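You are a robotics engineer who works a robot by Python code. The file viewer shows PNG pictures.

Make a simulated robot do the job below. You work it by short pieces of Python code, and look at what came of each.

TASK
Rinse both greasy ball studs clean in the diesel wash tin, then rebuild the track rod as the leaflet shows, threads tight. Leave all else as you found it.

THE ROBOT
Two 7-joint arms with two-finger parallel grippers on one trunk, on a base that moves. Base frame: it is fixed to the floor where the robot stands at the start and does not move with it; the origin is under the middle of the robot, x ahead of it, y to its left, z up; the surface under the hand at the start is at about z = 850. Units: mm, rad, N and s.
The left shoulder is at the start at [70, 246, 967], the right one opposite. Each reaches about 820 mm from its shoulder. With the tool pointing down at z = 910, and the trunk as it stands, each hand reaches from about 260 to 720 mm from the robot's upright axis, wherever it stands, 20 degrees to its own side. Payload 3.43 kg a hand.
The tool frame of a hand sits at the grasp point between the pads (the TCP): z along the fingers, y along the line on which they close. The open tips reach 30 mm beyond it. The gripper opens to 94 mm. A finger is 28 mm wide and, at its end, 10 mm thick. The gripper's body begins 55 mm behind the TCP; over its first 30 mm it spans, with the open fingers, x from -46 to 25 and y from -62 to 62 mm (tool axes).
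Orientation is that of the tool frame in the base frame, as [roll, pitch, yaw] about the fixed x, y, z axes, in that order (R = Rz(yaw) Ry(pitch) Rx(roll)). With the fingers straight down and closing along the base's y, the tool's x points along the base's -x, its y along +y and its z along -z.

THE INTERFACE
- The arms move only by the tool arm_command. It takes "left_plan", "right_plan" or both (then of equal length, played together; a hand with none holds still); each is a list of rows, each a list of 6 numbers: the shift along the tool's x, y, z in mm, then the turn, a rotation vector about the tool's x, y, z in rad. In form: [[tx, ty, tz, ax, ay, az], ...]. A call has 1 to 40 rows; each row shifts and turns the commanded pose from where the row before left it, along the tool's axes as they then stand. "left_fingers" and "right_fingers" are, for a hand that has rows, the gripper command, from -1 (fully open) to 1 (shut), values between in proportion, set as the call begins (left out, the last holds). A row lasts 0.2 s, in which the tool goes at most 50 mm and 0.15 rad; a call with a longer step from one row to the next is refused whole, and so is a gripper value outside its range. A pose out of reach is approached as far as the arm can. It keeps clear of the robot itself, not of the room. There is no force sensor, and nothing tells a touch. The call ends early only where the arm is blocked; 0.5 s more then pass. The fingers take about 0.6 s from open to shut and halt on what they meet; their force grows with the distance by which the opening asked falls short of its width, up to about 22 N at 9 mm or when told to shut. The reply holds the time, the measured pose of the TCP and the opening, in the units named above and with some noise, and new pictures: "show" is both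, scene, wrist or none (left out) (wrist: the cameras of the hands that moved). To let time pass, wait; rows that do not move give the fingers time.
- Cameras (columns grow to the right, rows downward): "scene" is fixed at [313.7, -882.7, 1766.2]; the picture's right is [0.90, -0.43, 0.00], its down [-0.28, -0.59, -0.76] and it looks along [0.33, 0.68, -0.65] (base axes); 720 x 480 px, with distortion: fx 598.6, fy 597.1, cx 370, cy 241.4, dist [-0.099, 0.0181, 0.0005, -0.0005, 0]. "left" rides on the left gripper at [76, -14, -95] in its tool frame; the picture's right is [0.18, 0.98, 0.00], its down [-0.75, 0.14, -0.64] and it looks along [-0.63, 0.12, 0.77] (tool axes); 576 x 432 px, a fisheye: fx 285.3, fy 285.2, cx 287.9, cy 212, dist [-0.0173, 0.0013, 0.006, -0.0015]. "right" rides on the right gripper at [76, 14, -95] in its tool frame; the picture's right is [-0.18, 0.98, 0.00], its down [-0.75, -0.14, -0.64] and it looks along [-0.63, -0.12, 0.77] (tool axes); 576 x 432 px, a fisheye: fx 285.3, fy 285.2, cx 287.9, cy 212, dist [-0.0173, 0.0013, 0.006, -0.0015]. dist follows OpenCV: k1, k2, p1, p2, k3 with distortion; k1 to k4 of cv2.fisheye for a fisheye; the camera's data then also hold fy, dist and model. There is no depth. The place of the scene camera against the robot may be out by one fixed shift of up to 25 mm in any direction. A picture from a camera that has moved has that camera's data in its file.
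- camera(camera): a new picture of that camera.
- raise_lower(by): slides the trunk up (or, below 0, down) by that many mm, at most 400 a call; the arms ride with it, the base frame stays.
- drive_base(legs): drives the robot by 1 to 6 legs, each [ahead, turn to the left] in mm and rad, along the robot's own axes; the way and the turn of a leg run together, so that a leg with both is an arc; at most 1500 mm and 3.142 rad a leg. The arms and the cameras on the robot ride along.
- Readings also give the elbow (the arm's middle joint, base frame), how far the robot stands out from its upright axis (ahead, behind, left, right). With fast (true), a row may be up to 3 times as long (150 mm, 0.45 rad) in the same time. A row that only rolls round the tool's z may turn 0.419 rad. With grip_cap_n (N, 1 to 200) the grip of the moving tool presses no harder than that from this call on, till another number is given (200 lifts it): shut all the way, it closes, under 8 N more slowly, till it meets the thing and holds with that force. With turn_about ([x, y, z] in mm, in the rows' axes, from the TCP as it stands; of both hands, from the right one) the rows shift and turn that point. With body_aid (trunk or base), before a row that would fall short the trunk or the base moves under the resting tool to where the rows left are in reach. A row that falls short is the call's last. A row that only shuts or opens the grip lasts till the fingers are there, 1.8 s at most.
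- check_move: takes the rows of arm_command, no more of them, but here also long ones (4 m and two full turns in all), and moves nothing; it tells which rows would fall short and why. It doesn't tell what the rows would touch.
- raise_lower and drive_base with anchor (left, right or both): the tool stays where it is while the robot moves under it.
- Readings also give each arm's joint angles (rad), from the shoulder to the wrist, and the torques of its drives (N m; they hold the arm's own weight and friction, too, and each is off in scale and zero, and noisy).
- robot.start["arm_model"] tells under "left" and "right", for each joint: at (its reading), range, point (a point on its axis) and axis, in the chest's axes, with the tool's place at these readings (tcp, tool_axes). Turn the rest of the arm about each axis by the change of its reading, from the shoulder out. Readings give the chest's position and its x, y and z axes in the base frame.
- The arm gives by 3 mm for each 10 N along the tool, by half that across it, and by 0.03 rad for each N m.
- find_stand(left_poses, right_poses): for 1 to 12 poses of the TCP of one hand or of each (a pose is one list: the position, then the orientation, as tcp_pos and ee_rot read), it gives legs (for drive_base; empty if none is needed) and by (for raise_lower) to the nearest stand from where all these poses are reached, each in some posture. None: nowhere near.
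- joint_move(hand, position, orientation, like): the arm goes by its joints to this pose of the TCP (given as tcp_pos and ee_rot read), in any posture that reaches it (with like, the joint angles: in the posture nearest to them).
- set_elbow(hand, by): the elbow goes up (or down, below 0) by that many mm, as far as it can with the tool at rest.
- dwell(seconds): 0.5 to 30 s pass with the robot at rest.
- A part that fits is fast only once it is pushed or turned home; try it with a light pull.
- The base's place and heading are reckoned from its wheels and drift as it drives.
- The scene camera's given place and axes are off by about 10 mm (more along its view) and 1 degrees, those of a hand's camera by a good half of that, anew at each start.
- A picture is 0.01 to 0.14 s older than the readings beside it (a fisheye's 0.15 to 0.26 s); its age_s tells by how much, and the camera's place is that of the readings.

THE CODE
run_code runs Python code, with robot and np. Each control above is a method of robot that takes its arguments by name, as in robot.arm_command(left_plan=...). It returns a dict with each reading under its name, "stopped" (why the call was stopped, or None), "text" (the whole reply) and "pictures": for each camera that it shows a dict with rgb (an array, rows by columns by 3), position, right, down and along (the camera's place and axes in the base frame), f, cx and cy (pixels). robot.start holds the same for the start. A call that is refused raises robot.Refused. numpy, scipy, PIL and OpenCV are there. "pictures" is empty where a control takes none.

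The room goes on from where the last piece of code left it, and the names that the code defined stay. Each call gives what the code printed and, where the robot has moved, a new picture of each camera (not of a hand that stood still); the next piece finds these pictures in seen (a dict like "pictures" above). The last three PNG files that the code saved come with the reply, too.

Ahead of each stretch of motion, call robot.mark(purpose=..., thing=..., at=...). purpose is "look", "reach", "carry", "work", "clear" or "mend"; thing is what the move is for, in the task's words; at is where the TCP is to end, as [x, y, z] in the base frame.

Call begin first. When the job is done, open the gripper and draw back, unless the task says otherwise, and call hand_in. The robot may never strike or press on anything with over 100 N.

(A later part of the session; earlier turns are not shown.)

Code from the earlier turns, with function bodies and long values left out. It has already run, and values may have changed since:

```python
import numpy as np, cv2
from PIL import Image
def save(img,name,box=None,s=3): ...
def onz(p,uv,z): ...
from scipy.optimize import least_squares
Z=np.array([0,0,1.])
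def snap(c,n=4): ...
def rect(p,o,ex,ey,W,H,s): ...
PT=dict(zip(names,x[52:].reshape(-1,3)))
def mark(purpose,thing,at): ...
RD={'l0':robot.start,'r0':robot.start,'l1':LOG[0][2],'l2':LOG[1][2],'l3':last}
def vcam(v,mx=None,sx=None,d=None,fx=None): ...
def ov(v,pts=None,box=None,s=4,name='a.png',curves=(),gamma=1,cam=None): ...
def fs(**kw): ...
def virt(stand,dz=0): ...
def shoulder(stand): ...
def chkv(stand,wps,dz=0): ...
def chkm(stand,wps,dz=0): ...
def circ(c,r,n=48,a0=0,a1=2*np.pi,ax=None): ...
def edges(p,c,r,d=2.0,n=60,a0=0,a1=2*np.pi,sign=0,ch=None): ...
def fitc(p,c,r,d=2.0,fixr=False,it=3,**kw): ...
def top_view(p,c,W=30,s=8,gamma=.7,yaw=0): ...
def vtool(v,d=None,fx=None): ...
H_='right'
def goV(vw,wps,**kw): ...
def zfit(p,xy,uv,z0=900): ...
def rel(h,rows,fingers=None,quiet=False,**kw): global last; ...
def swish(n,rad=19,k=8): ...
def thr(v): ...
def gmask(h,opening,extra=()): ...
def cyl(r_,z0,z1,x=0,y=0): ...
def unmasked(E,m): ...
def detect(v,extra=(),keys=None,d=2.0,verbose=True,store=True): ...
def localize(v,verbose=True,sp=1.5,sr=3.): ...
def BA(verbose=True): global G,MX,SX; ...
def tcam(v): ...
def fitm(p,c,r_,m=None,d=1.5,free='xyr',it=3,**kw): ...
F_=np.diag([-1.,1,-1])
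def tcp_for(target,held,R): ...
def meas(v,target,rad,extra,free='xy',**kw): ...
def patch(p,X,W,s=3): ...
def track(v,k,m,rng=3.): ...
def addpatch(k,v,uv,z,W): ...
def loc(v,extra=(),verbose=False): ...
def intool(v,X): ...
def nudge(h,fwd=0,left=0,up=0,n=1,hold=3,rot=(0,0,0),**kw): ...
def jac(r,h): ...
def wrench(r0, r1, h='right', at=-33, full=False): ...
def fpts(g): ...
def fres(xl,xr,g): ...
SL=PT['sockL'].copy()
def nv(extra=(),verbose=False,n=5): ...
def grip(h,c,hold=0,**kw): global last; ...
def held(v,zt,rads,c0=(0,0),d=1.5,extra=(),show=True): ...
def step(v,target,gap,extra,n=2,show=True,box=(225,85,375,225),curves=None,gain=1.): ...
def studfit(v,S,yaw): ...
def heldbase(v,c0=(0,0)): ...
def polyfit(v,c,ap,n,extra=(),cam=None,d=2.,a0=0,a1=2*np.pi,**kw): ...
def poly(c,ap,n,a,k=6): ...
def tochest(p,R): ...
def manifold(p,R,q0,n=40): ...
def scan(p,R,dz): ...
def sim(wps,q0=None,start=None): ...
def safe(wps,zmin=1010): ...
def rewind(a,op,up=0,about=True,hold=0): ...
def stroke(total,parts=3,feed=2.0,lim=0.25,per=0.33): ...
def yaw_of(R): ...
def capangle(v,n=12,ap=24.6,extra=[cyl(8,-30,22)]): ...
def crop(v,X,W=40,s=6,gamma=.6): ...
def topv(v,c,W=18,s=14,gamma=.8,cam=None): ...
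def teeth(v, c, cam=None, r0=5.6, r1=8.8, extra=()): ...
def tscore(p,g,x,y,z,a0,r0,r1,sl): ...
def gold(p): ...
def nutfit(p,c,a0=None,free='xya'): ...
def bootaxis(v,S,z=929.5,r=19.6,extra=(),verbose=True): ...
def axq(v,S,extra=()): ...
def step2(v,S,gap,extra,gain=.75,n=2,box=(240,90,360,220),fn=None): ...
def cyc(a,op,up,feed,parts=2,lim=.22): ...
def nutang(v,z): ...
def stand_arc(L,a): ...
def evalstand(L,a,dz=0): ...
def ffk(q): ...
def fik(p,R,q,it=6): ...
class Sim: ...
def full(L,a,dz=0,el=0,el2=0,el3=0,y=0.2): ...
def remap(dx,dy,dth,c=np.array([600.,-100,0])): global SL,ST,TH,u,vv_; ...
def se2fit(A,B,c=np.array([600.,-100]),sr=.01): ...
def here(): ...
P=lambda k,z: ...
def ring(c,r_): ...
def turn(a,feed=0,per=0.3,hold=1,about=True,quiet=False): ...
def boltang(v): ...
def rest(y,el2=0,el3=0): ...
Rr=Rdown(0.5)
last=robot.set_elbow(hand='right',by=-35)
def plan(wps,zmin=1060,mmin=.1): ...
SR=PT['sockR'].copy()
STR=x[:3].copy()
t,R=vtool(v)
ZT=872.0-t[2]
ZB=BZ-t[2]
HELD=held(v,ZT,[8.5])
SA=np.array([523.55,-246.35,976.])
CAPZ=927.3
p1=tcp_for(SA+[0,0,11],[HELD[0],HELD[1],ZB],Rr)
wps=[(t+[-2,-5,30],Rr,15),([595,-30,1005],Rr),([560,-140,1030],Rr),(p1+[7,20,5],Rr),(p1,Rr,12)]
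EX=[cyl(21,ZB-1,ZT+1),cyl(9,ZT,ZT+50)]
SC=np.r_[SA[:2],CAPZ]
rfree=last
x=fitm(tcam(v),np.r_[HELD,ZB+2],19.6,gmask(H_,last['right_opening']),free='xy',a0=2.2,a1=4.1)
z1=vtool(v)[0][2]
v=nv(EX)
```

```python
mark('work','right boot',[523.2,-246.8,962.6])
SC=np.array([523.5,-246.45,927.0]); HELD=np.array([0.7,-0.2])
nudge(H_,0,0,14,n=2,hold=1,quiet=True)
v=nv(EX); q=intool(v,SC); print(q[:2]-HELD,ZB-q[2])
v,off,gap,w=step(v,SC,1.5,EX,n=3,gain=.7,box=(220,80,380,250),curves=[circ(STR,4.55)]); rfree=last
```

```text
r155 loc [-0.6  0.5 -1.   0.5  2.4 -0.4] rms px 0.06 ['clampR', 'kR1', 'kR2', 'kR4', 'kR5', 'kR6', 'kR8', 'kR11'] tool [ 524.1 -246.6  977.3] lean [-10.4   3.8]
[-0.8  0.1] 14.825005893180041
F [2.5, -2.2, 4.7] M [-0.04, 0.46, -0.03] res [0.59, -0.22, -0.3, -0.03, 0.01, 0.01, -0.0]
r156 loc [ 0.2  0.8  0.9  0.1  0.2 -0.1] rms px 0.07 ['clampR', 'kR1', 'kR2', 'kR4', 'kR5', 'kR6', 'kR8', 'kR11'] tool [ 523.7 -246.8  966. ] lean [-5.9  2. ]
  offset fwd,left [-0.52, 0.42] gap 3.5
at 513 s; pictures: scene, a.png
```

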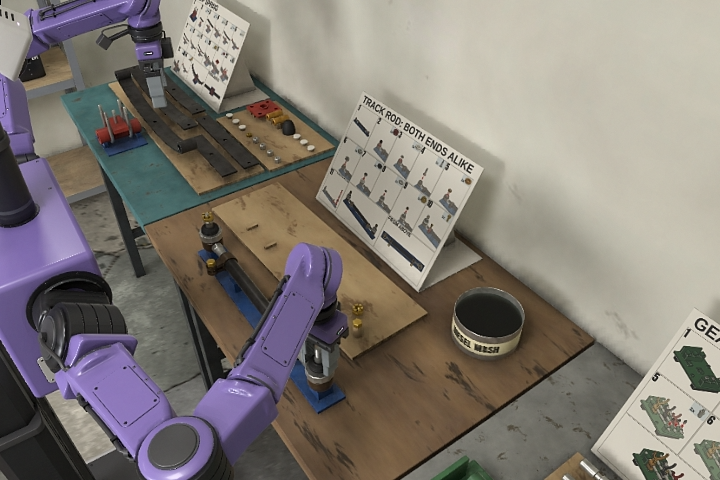

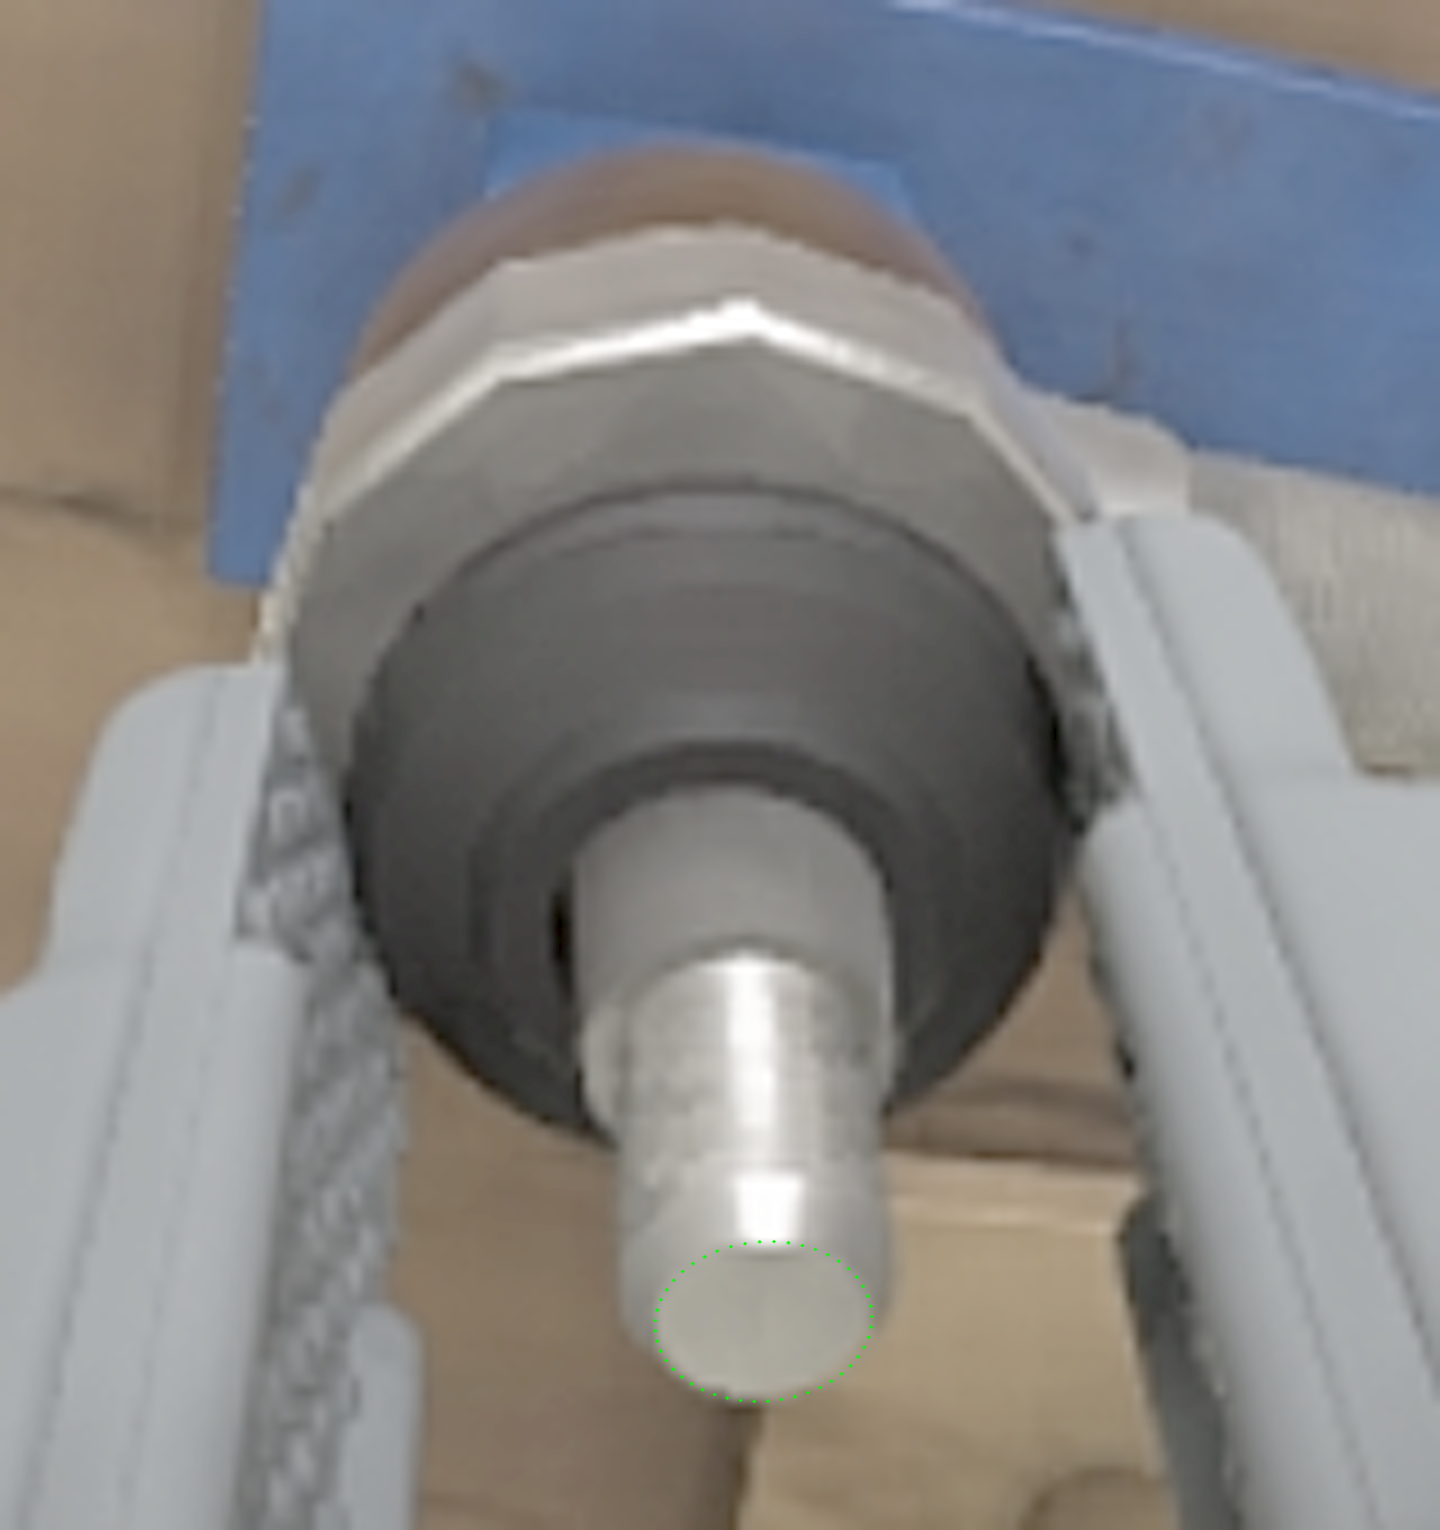

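```python
rel(H_,[[0.45,0.4,0,0,0,0],[0,0,4,0,0,0],[0,0,4.5,0,0,0],[0,0,4.5,0,0,0]]+[[0]*6]*5,quiet=True); wrench(rfree,last,at=ZB)
v=nv(EX); z1=vtool(v)[0][2]; q=intool(v,SC); print('off',q[:2]-HELD,'gap',ZB-q[2], last['right_opening'])
print(fitm(tcam(v),np.r_[HELD,ZB+2],19.6,gmask(H_,last['right_opening']),free='xy',a0=2.2,a1=4.1)[:2])
ov(v,{},(220,80,380,250),6,gamma=.55)
```

```text
F [-3.9, -7.4, 23.2] M [0.32, -0.85, 0.01] res [1.03, 0.2, -0.43, 0.05, -0.01, 0.01, -0.0]
r157 loc [ 0.1  0.4  0.3 -0.1 -0.1 -0. ] rms px 0.06 ['clampR', 'kR1', 'kR2', 'kR4', 'kR5', 'kR6', 'kR8', 'kR11'] tool [ 522.6 -247.1  961.9] lean [ 5.6 -2.7]
off [0.3 0.5] gap -0.5905639572933552 38.5
(array([  1. ,  -0.4, -33.5,  19.6]), np.float64(0.11371260139050854))
at 515 s; pictures: scene, right, a.png
```

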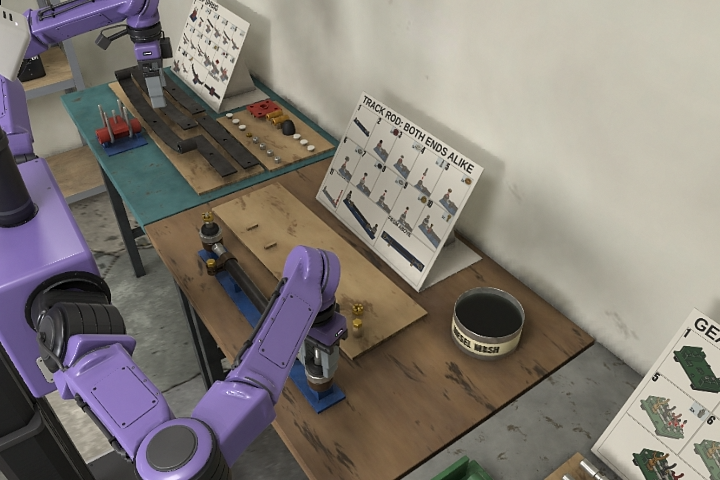

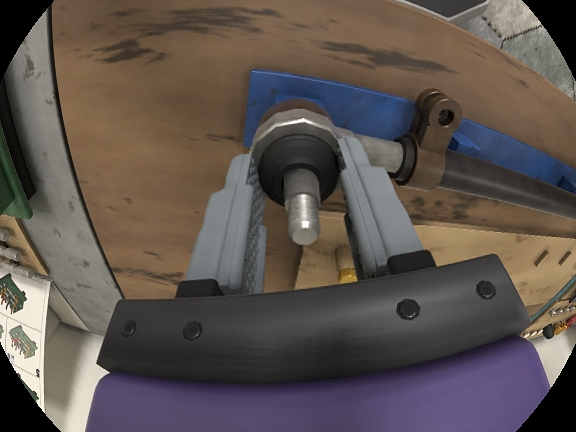

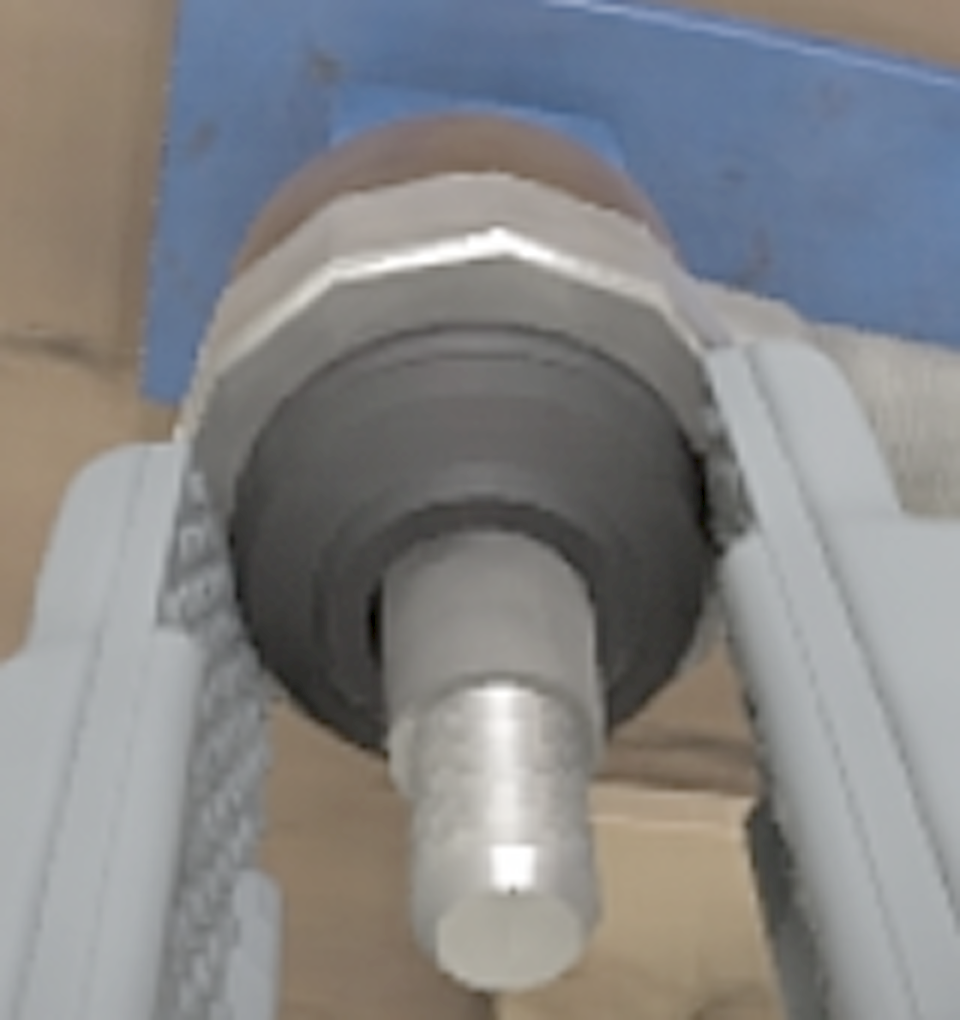

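```python
nudge(H_,0,0,-3.0,n=1,hold=4,quiet=True); wrench(rfree,last,at=ZB)
v=nv(EX); z1=vtool(v)[0][2]; q=intool(v,SC); print('off',q[:2]-HELD,'gap',ZB-q[2], last['right_opening'])
print(fitm(tcam(v),np.r_[HELD,ZB+2],19.6,gmask(H_,last['right_opening']),free='xy',a0=2.2,a1=4.1)[:2])
nudge(H_,0,0,15.3,n=3,quiet=True); wrench(rfree,last,at=ZB)
v=nv(EX); print('rise',vtool(v)[0][2]-z1,'gap',ZB-intool(v,SC)[2], last['right_opening'])
print(fitm(tcam(v),np.r_[HELD,ZB+2],19.6,gmask(H_,last['right_opening']),free='xy',a0=2.2,a1=4.1)[:2])
ov(v,{},(220,80,380,250),6,gamma=.55)
```

```text
F [-4.7, -4.7, 27.3] M [0.39, -1.01, 0.02] res [1.29, 0.24, -0.55, 0.05, -0.01, 0.01, -0.0]
r158 loc [ 0.1  0.3  0.2  0.1  0.3 -0.2] rms px 0.06 ['clampR', 'kR1', 'kR2', 'kR4', 'kR5', 'kR6', 'kR8', 'kR11'] tool [ 522.7 -247.1  961. ] lean [ 5.7 -1.2]
off [0.2 0.5] gap -1.5138383217141111 38.5
(array([  1.3,  -0.4, -33.5,  19.6]), np.float64(0.10076520179327453))
F [-0.2, -0.3, -1.5] M [0.21, -0.39, 0.03] res [-0.52, 0.2, 0.26, 0.02, -0.0, -0.01, 0.0]
r159 loc [-0.2  0.2  0.3  0.3 -0.5 -0.8] rms px 0.07 ['clampR', 'kR1', 'kR2', 'kR4', 'kR5', 'kR6', 'kR8', 'kR11'] tool [ 522.9 -247.   965.4] lean [-5.3  2. ]
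rise 4.375798948545025 gap 2.856090285577608 38.5
(array([  1.2,  -0.3, -33.5,  19.6]), np.float64(0.10262062696903129))
at 517 s; pictures: scene, right, a.png
```

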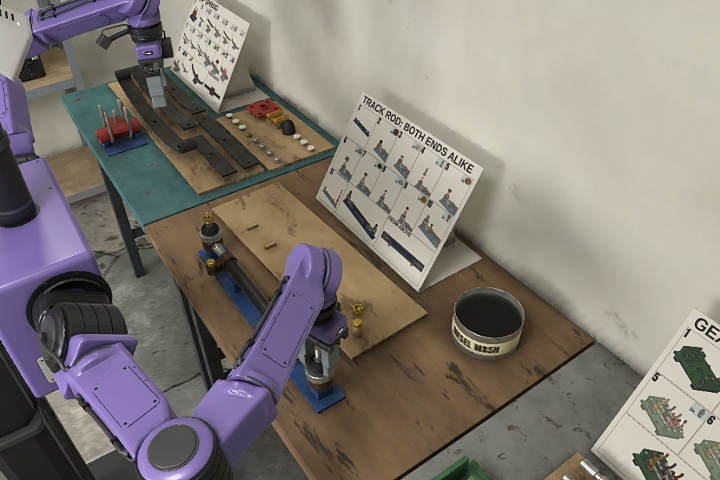

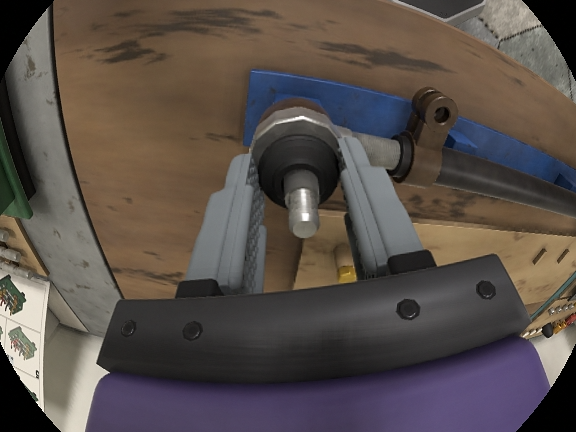

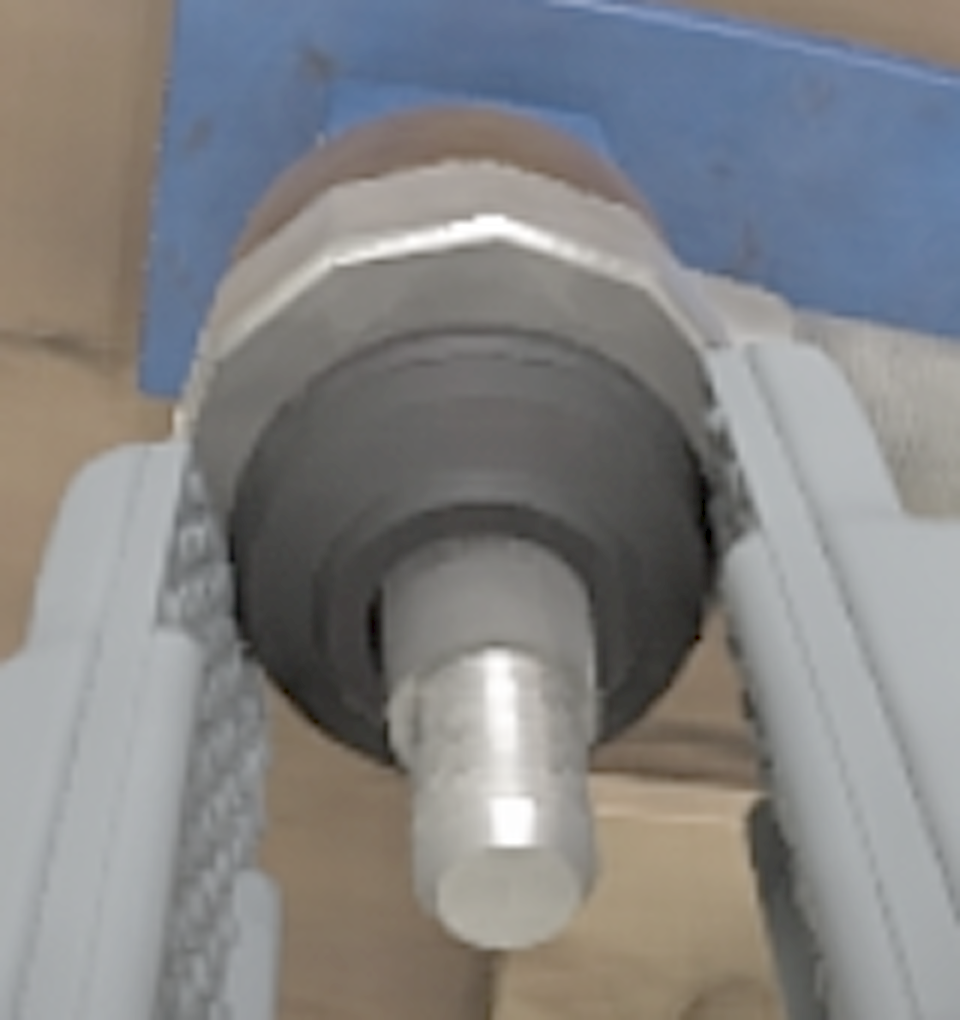

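```python
def capback(v,S,z=927.):
    p=vcam(v); y=yaw_of(vtool(v)[1])
    E=edges(p,np.r_[S[:2],z],24.6,2.0,n=120,a0=y+np.pi-1.25,a1=y+np.pi+1.25,sign=-1); Q=onz(p,E,z)[:,:2]
    def f(x):
        D=Q-x[:2]; a=(np.arctan2(D[:,1],D[:,0])-x[2]+np.pi/12)%(np.pi/6)-np.pi/12
        return np.hypot(D[:,0],D[:,1])*np.cos(a)-24.8
    s=min([least_squares(f,[S[0],S[1],a],loss='cauchy',f_scale=.15) for a in np.arange(4)*np.pi/24],key=lambda s:s.cost); return s.x,np.median(np.abs(s.fun))
def fl_(v,X,S): return np.round((F_@vtool(v)[1].T@np.r_[X[:2]-S[:2],0])[:2],2).tolist()
for ws,S,zb in [(['r70','r71','r72','r73','r74'],SL,-33.78),(['r151','r152','r153','r154','r155','r156','r157','r158','r159'],SR,ZB)]:
    for w in ws:
        t,R=vtool(w); x,e,E=fitm(vcam(w),np.r_[S[:2]+.4,976.],4.5,None,d=1.2,free='xy')
        c,ec=capback(w,S)
        b,eb,_=fitm(tcam(w),[0.6,-.2,zb+2],19.6,gmask(H_,38),free='xy',a0=1.9,a1=4.4,sign=1); Bw=t+R@F_@b[:3]
        print(w,'z %.1f'%t[2],'stud',fl_(w,x,S),'cap',fl_(w,c,S),'ang %.3f e %.2f'%(c[2]%(np.pi/6),ec),'boot',fl_(w,Bw,S),'inhand',np.round(b[:2],2).tolist(),'lean',np.round(1000*(F_@R.T@Z)[:2],1).tolist(),end=' '); wrench(RD[ws[0]],RD[w],at=zb)
```

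```text
r70 z 989.4 stud [0.47, -0.35] cap [0.47, -0.64] ang 0.099 e 0.15 boot [0.39, 0.16] inhand [0.2, -0.2] lean [1.7, -3.7] F [0.0, 0.0, 0.0] M [0.0, 0.0, 0.0] res [0.0, 0.0, 0.0, 0.0, 0.0, 0.0, 0.0]
r71 z 962.5 stud [0.41, -0.24] cap [0.13, -0.18] ang 0.097 e 0.18 boot [0.53, 0.08] inhand [0.26, -0.25] lean [1.2, -4.6] F [2.2, 0.3, 1.6] M [-0.1, 0.44, 0.03] res [-0.16, -0.01, 0.07, -0.04, 0.01, -0.01, 0.0]
r72 z 961.3 stud [0.35, -0.25] cap [0.03, -0.14] ang 0.098 e 0.19 boot [0.25, -0.27] inhand [0.36, -0.26] lean [8.2, -0.4] F [2.9, -3.6, 18.4] M [0.02, 0.68, -0.02] res [0.41, -0.32, -0.23, -0.06, 0.02, 0.02, -0.01]
r73 z 960.7 stud [0.67, -0.24] cap [0.46, 0.02] ang 0.103 e 0.24 boot [0.74, -0.35] inhand [0.62, -0.36] lean [9.3, -7.3] F [-0.1, -10.6, 29.1] M [0.31, 0.34, -0.06] res [0.83, -0.4, -0.43, -0.03, 0.01, 0.05, -0.01]
r74 z 960.5 stud [0.18, -0.16] cap [0.03, -0.01] ang 0.115 e 0.24 boot [0.47, -0.24] inhand [0.56, -0.3] lean [2.1, -6.4] F [0.6, 0.5, -4.8] M [-0.32, 0.81, -0.05] res [0.05, -0.25, -0.06, -0.08, 0.02, 0.0, -0.0]
r151 z 993.2 stud [0.73, 0.4] cap [-0.25, -0.71] ang 0.493 e 0.15 boot [0.11, 1.16] inhand [0.59, -0.19] lean [-4.5, 4.9] F [0.0, 0.0, 0.0] M [0.0, 0.0, 0.0] res [0.0, 0.0, 0.0, 0.0, 0.0, 0.0, 0.0]
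r152 z 965.3 stud [0.58, 0.26] cap [-0.34, -0.66] ang 0.503 e 0.21 boot [0.43, -0.24] inhand [0.8, -0.26] lean [-4.3, 5.0] F [-2.2, -1.2, 3.2] M [0.54, 0.24, 0.02] res [0.24, -0.06, -0.12, -0.05, 0.01, 0.0, -0.0]
r153 z 962.5 stud [0.61, 0.33] cap [-0.35, -0.56] ang 0.508 e 0.22 boot [0.13, -0.49] inhand [0.78, -0.34] lean [-0.0, -5.8] F [-8.1, -8.1, 26.3] M [0.56, -0.42, -0.02] res [1.95, -0.03, -0.89, -0.0, -0.0, 0.03, -0.01]
r154 z 965.3 stud [0.72, 0.16] cap [-0.16, -0.61] ang 0.000 e 0.19 boot [1.12, -0.34] inhand [0.76, -0.25] lean [-5.4, 3.9] F [-1.2, 0.3, -0.2] M [0.12, 0.32, -0.0] res [0.3, -0.13, -0.16, -0.03, 0.01, 0.0, -0.0]
r155 z 977.3 stud [0.68, 0.51] cap [-0.19, -0.59] ang 0.500 e 0.21 boot [1.31, -0.18] inhand [0.7, -0.28] lean [-7.4, 8.3] F [-2.2, 0.6, -3.0] M [0.47, -0.09, 0.04] res [0.04, 0.06, -0.01, -0.02, 0.0, 0.0, -0.0]
r156 z 966.0 stud [0.58, 0.29] cap [-0.24, -0.65] ang 0.493 e 0.21 boot [0.99, -0.3] inhand [0.74, -0.24] lean [-4.2, 4.6] F [0.3, -1.5, 1.8] M [0.43, 0.36, 0.01] res [0.63, -0.16, -0.31, -0.05, 0.01, 0.01, -0.0]
r157 z 961.9 stud [0.57, 0.37] cap [-0.33, -0.37] ang 0.515 e 0.20 boot [0.38, -0.47] inhand [0.95, -0.37] lean [3.6, -5.0] F [-3.6, -8.9, 25.0] M [0.74, -0.49, 0.02] res [1.66, 0.05, -0.74, -0.01, 0.0, 0.02, -0.01]
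r158 z 961.0 stud [0.66, 0.33] cap [-0.16, -0.36] ang 0.517 e 0.27 boot [0.85, -0.55] inhand [1.3, -0.39] lean [4.5, -3.8] F [-4.3, -6.2, 29.0] M [0.82, -0.64, 0.03] res [1.92, 0.09, -0.86, -0.0, -0.0, 0.02, -0.01]
r159 z 965.4 stud [0.66, 0.39] cap [-0.15, -0.48] ang 0.014 e 0.23 boot [0.71, -0.19] inhand [1.23, -0.32] lean [-3.7, 4.3] F [0.1, -1.8, 0.3] M [0.63, -0.03, 0.04] res [0.11, 0.05, -0.05, -0.03, 0.01, 0.0, -0.0]
at 517 s; pictures: none, as the robot has not moved
```

```python
Gs=np.array([PT[k] for k in ['g1','g2','g3','g4','g5','g6','g7','g9']]); c0=Gs.mean(0); n_=np.linalg.svd(Gs-c0)[2][-1]
ex=PT['g3']-PT['g1']; ex-=n_*(ex@n_); ex/=np.linalg.norm(ex); ey=np.cross(n_,ex); ey*=-np.sign(ey[2])
o=PT['g1']-ex*95-ey*130
for nm,w in [('a.png','l1'),('b.png','l2')]:
    im=rect(vcam(w),o,ex,ey,450,340,3.2); Image.fromarray(im).save(nm)
```

```text
at 517 s; pictures: a.png, b.png
```

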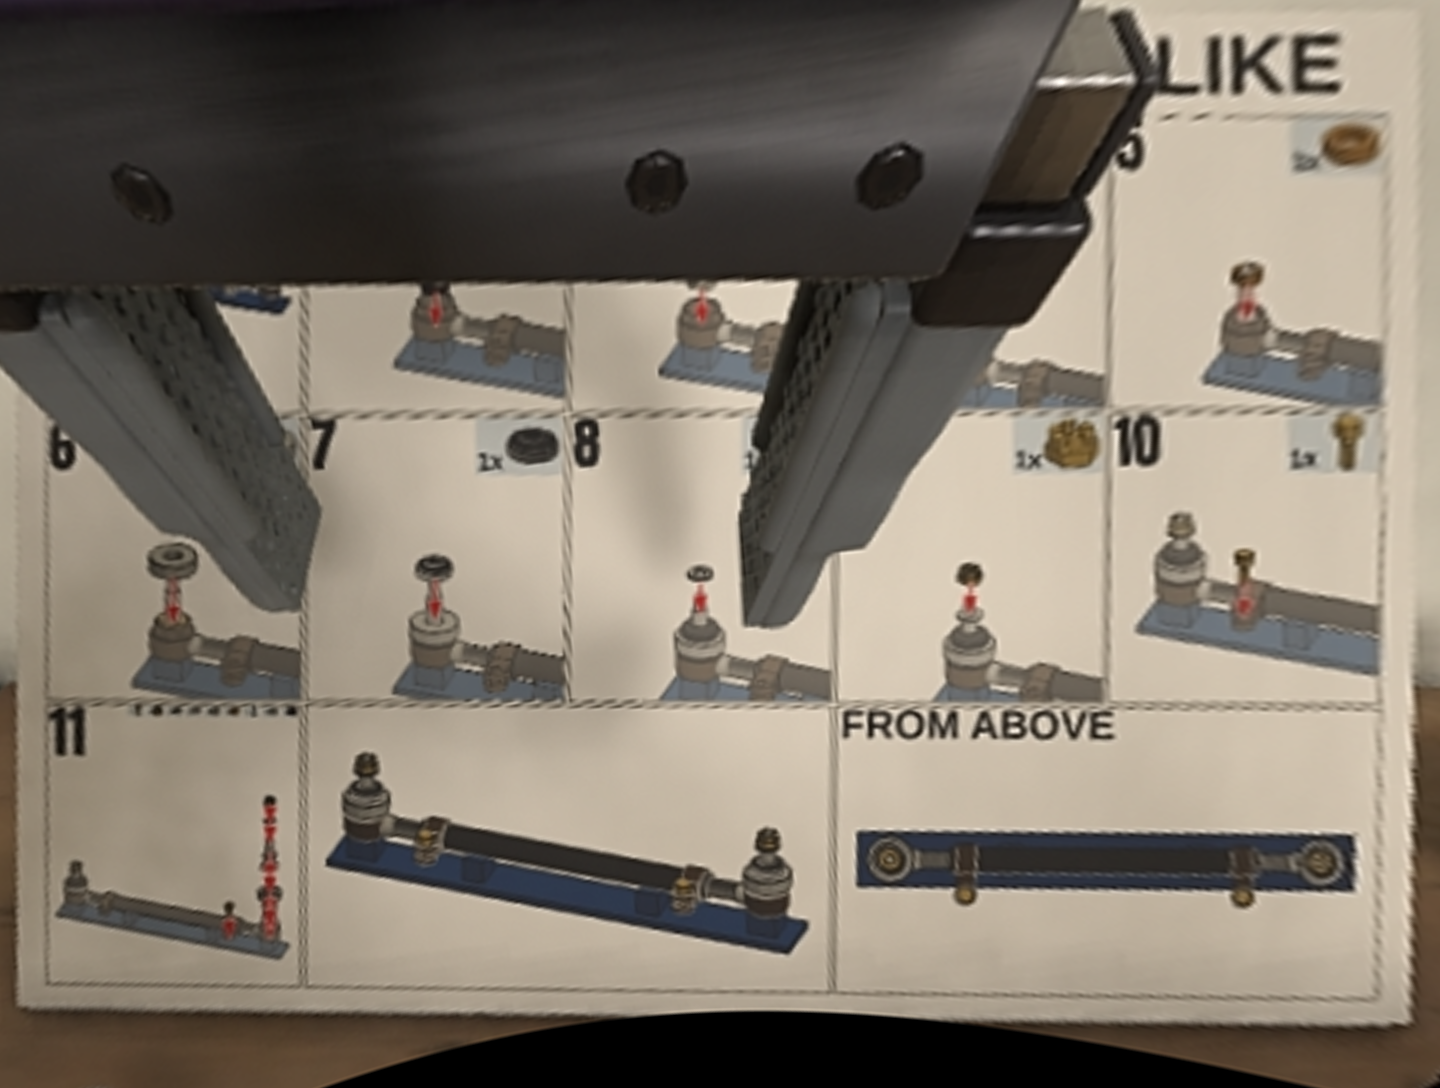

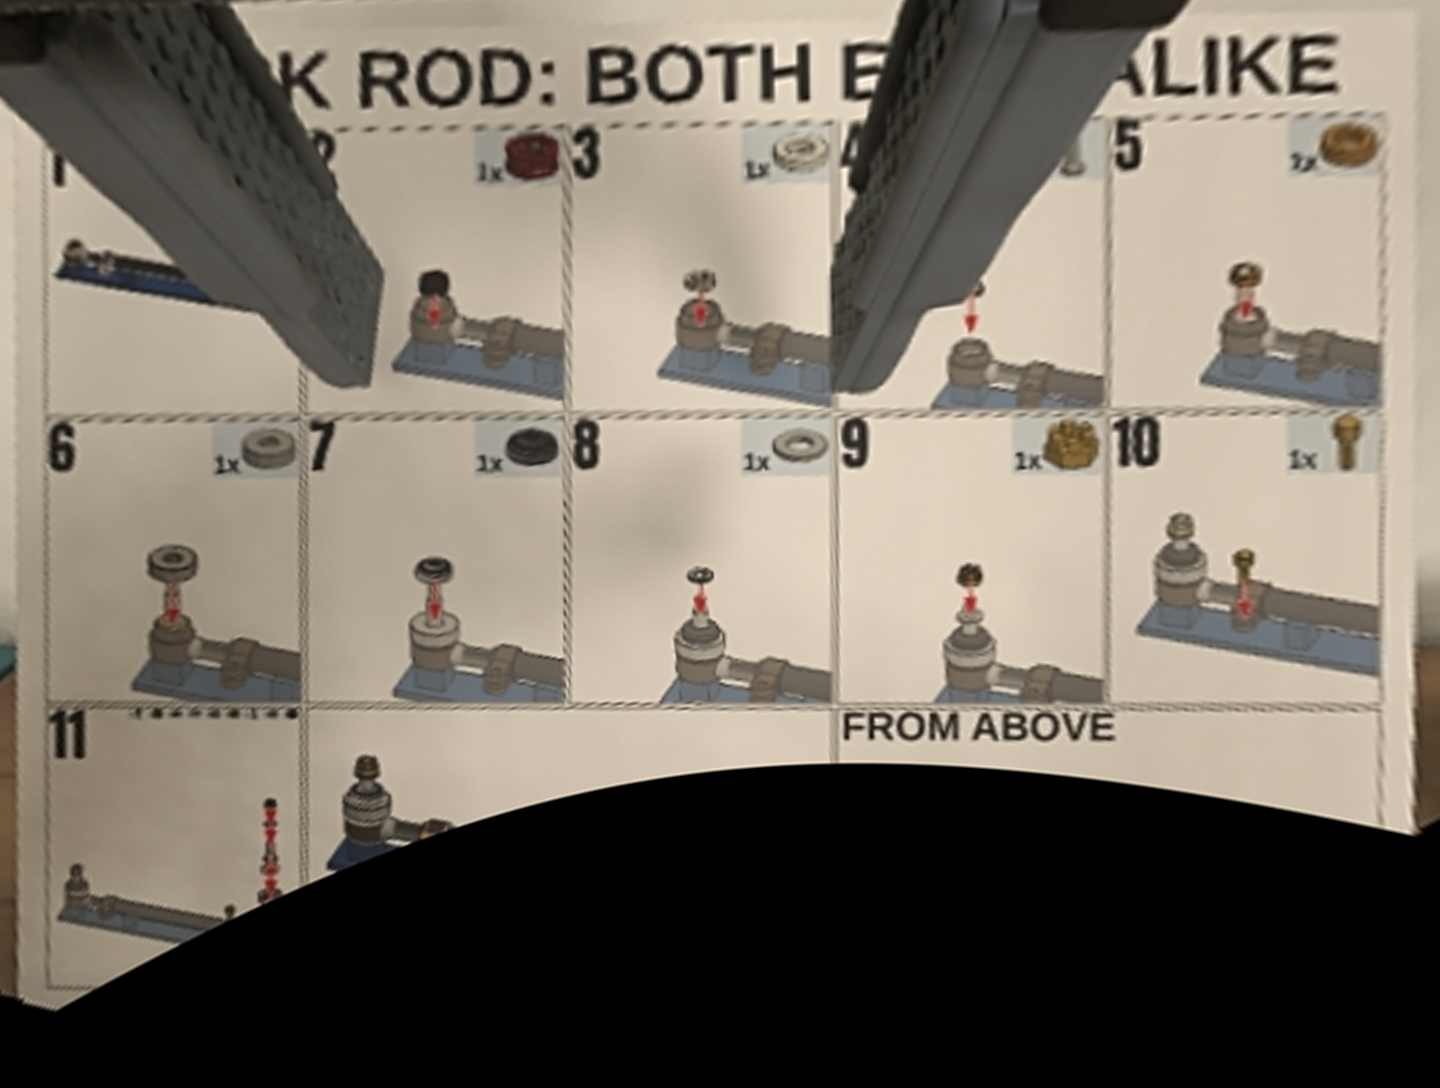

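```python
ZB=-34.3; ZT=ZB+15.05; HELD=np.array([0.7,-0.25]); SC=np.array([523.45,-246.6,927.0])
mark('mend','right boot',[523,-246.8,961.3])
q=intool(v,SC)
rel(H_,[[-(q[0]-HELD[0])*.6/3,(q[1]-HELD[1]+.3)*.6/3,-48/3,0,0,0]]*3+[[0]*6]*3,quiet=True)
v=nv(EX); q=intool(v,SC); print('off',q[:2]-HELD,'gap',ZB-q[2]); held(v,ZT,[8.5],c0=HELD)
v,off,gap,w=step(v,SC,5,EX,n=5,gain=.7,box=(220,80,380,250),curves=[circ(STR,4.55)]); rfree=last
```

```text
r160 loc [-0.3  0.4  1.2  0.7  0.7 -0. ] rms px 0.10 ['clampR', 'kR1', 'kR2', 'kR4', 'kR5', 'kR6', 'kR8', 'kR11'] tool [ 523.9 -248.1 1013. ] lean [-5.9  2.5]
off [-0.   1.4] gap 51.72548231160721
 held [1.12, -0.26, -19.25, 8.66] e 0.09 53
F [5.7, -0.5, -2.0] M [0.03, 0.94, 0.03] res [-0.63, -0.24, 0.25, -0.07, 0.02, -0.01, 0.0]
r161 loc [ 0.   0.1  1.   0.4  0.2 -0.8] rms px 0.06 ['clampR', 'kR1', 'kR2', 'kR4', 'kR5', 'kR6', 'kR8', 'kR11'] tool [ 523.2 -246.1  966.3] lean [-6.4  1.8]
  offset fwd,left [-0.52, -0.54] gap 5.0
at 520 s; pictures: scene, a.png
```

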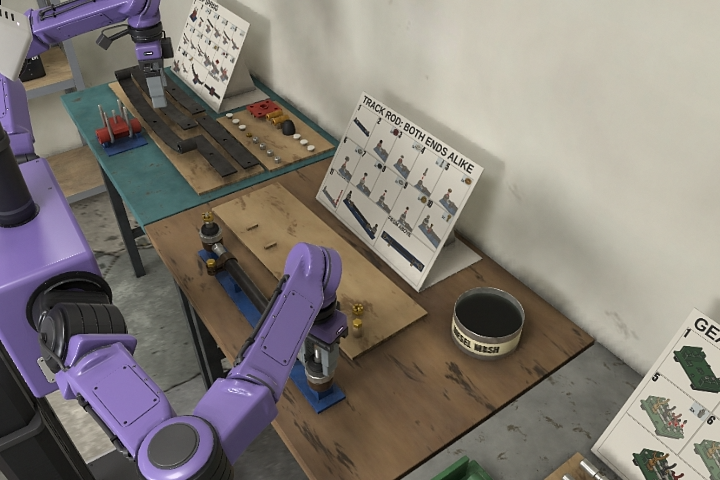

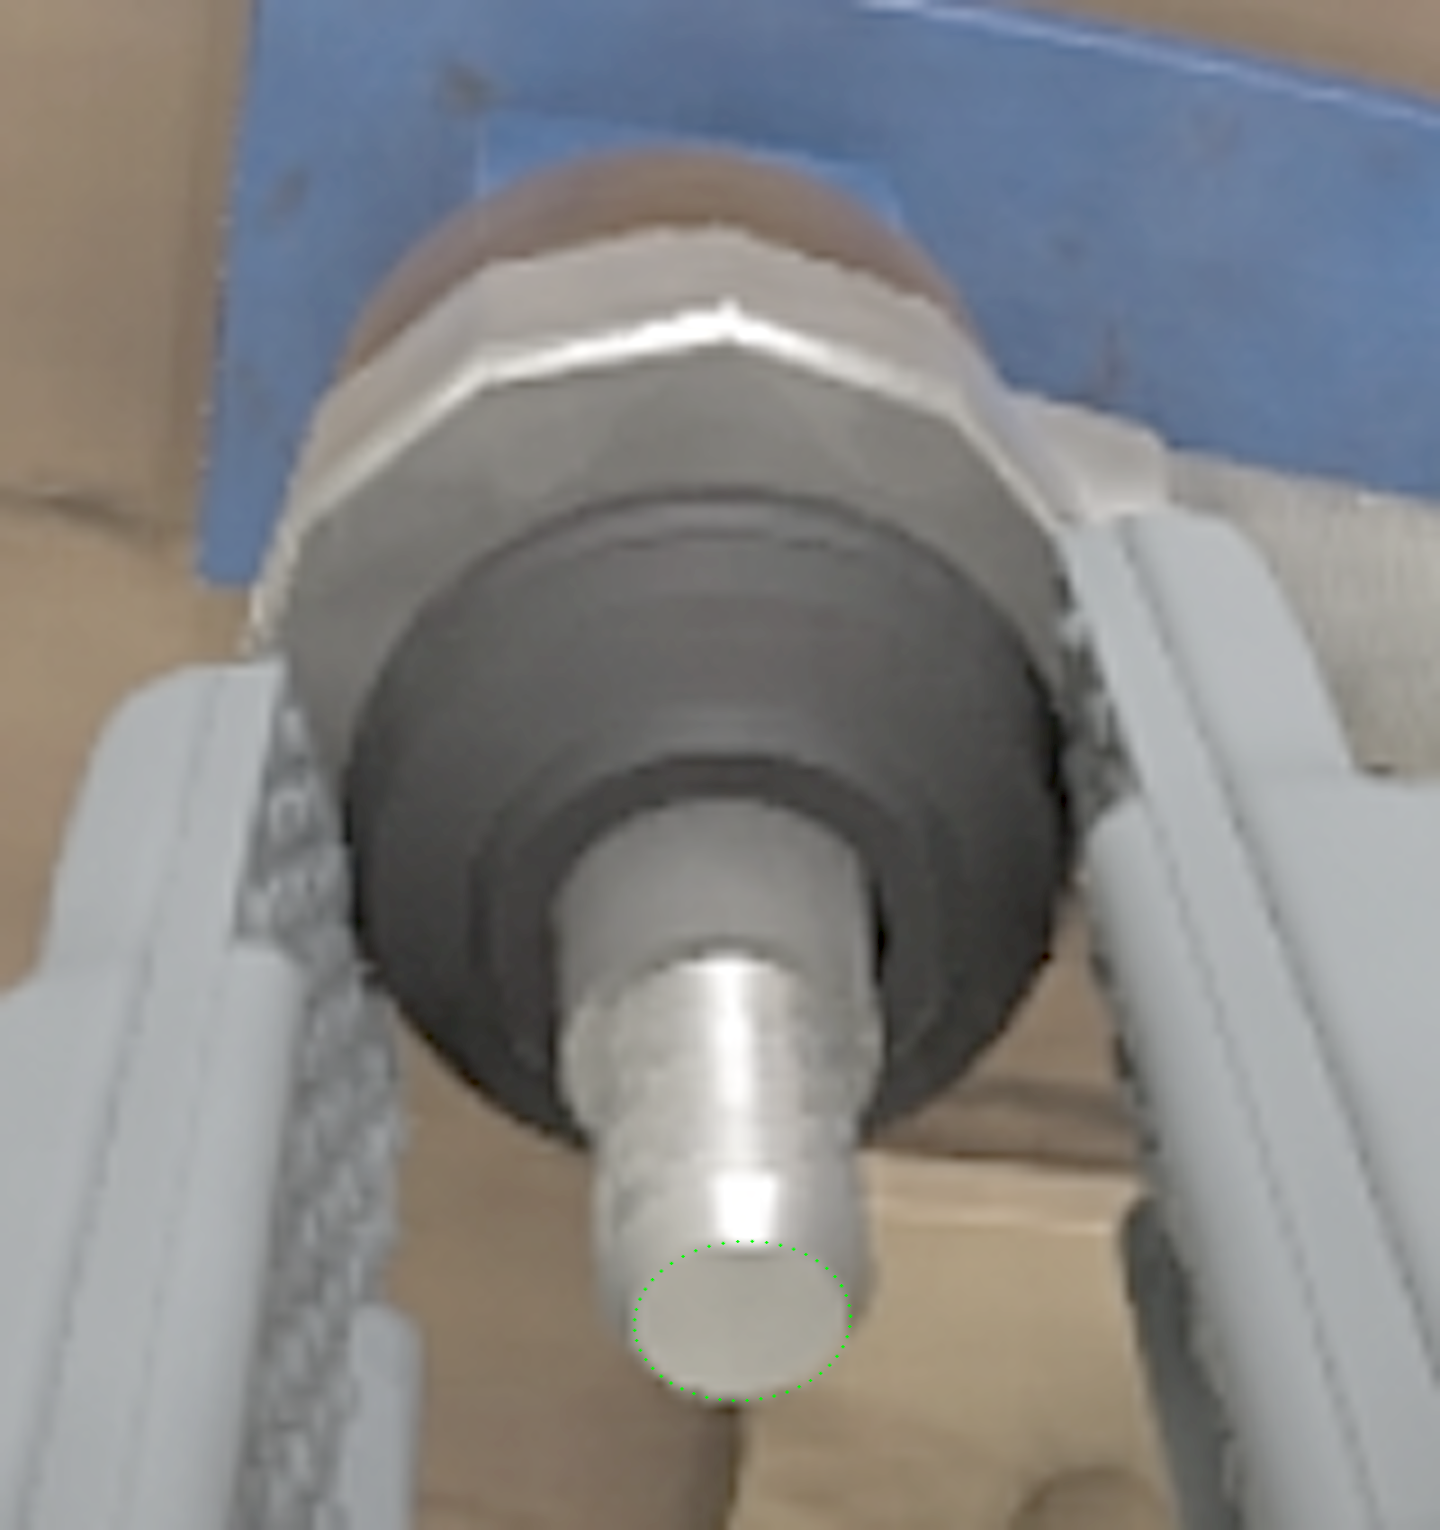

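```python
def rd(tag):
    global v
    v=nv(EX); q=intool(v,SC); print(tag,'z %.2f'%vtool(v)[0][2],'off',np.round(q[:2]-HELD,2).tolist(),'gap %.2f'%(ZB-q[2]),end=' '); return wrench(rfree,last,at=ZB)[2],ZB-q[2]
rel(H_,[[0.3,-0.25,3.5,0,0,0]]+[[0]*6]*3,quiet=True); rd('near')
nudge(H_,0,0,-8.2,n=2,hold=5,quiet=True); F1,g1=rd('pressed')
nudge(H_,0,0,6.7,n=2,quiet=True); F2,g2=rd('eased')
for k in range(3):
    if F2<-3.8 or g2-g1>1.0: break
    nudge(H_,0,0,min(1.5,max(.6,(F2+4.5)/3.3)),n=1,quiet=True); F2,g2=rd('pull')
ov(v,{},(220,80,380,250),6,gamma=.55)
```

```text
r162 loc [ 0.5 -0.   0.5  1.2  1.4 -0.4] rms px 0.07 ['clampR', 'kR1', 'kR2', 'kR4', 'kR5', 'kR6', 'kR8', 'kR11'] tool [ 523.1 -246.4  963.2] lean [-6.3  1.8]
near z 963.24 off [-0.35, -0.23] gap 1.93 F [0.3, -2.5, 0.5] M [0.33, 0.13, 0.01] res [-0.02, -0.02, 0.0, -0.03, 0.01, 0.0, -0.0]
r163 loc [ 0.3 -0.   0.4 -0.5  0.   0.6] rms px 0.07 ['clampR', 'kR1', 'kR2', 'kR4', 'kR5', 'kR6', 'kR8', 'kR11'] tool [ 522.8 -247.   960.9] lean [ 1.7 -2.9]
pressed z 960.89 off [0.05, 0.42] gap -0.41 F [-6.5, -8.8, 19.3] M [0.6, -1.05, -0.03] res [1.19, 0.27, -0.5, 0.04, -0.01, 0.01, -0.0]
r164 loc [-0.   0.8  0.8 -0.3  0.3 -0.7] rms px 0.07 ['clampR', 'kR1', 'kR2', 'kR4', 'kR5', 'kR6', 'kR8', 'kR11'] tool [ 523.  -247.   960.9] lean [-3.8 -3.8]
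eased z 960.91 off [0.05, 0.46] gap -0.40 F [-3.2, -4.6, 2.2] M [0.04, -0.22, -0.04] res [0.57, 0.01, -0.26, 0.01, -0.0, 0.01, -0.0]
r165 loc [-0.2  0.8  0.7 -0.3  0.1 -0.5] rms px 0.06 ['clampR', 'kR1', 'kR2', 'kR4', 'kR5', 'kR6', 'kR8', 'kR11'] tool [ 523. -247.  961.] lean [-4.9 -3.3]
pull z 960.96 off [0.09, 0.44] gap -0.34 F [-4.7, -3.8, -3.3] M [0.05, -0.6, -0.03] res [0.4, 0.16, -0.16, 0.04, -0.01, 0.0, -0.0]
r166 loc [-0.1  0.6  0.7 -0.4  0.3 -0.3] rms px 0.07 ['clampR', 'kR1', 'kR2', 'kR4', 'kR5', 'kR6', 'kR8', 'kR11'] tool [ 523.  -247.1  961. ] lean [-5.4 -2.9]
pull z 960.99 off [0.11, 0.46] gap -0.32 F [-2.9, -4.0, -3.9] M [0.12, -0.16, -0.04] res [0.18, 0.04, -0.07, 0.01, -0.0, 0.0, -0.0]
at 526 s; pictures: scene, right, a.png
```

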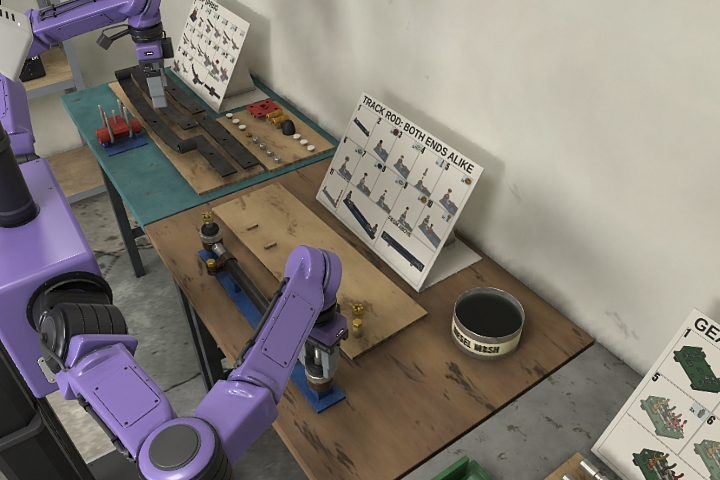

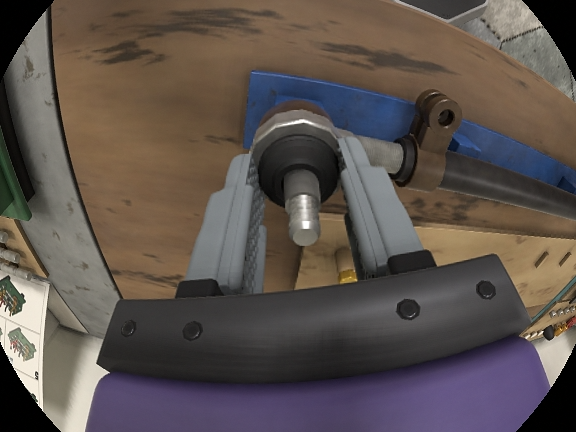

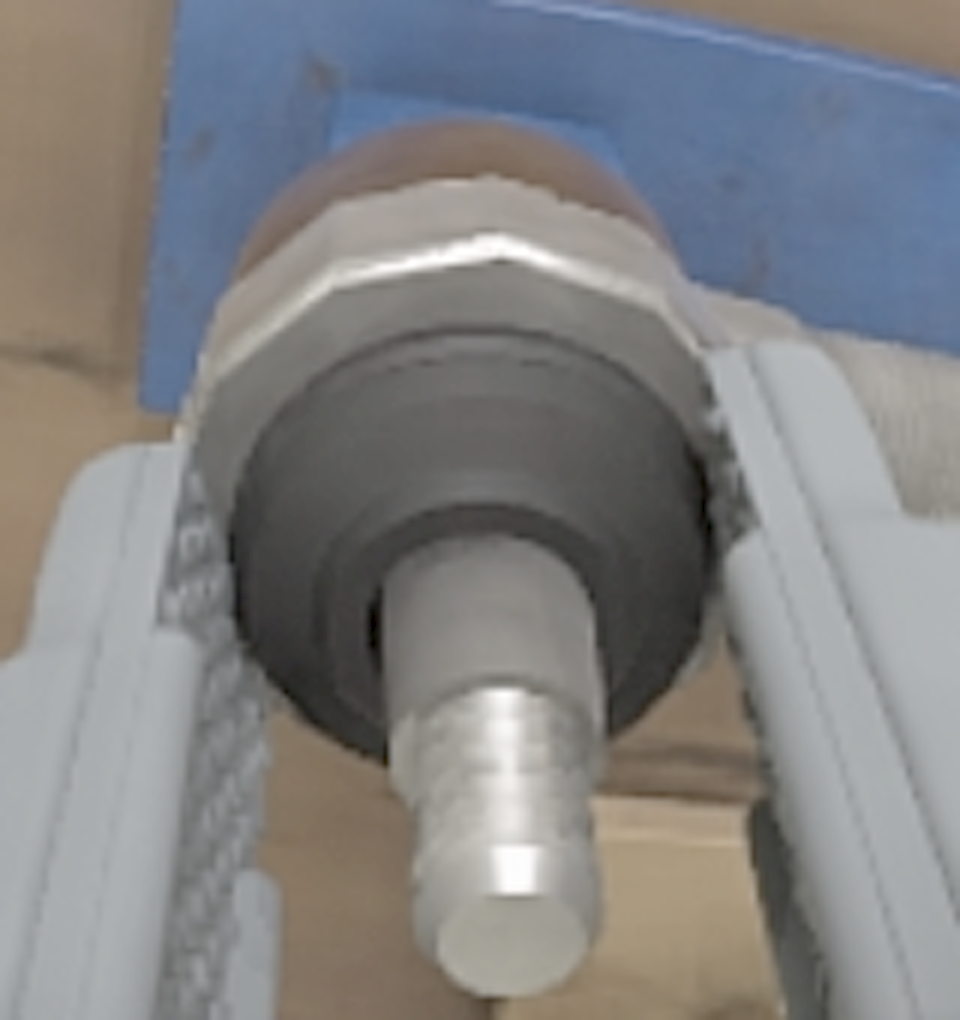

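```python
p=snap('scene',3); save(p['rgb'],'a.png',None,2)
p=snap('right',3); save(p['rgb'],'b.png',None,2)
```

```text
at 526 s; pictures: a.png, b.png
```

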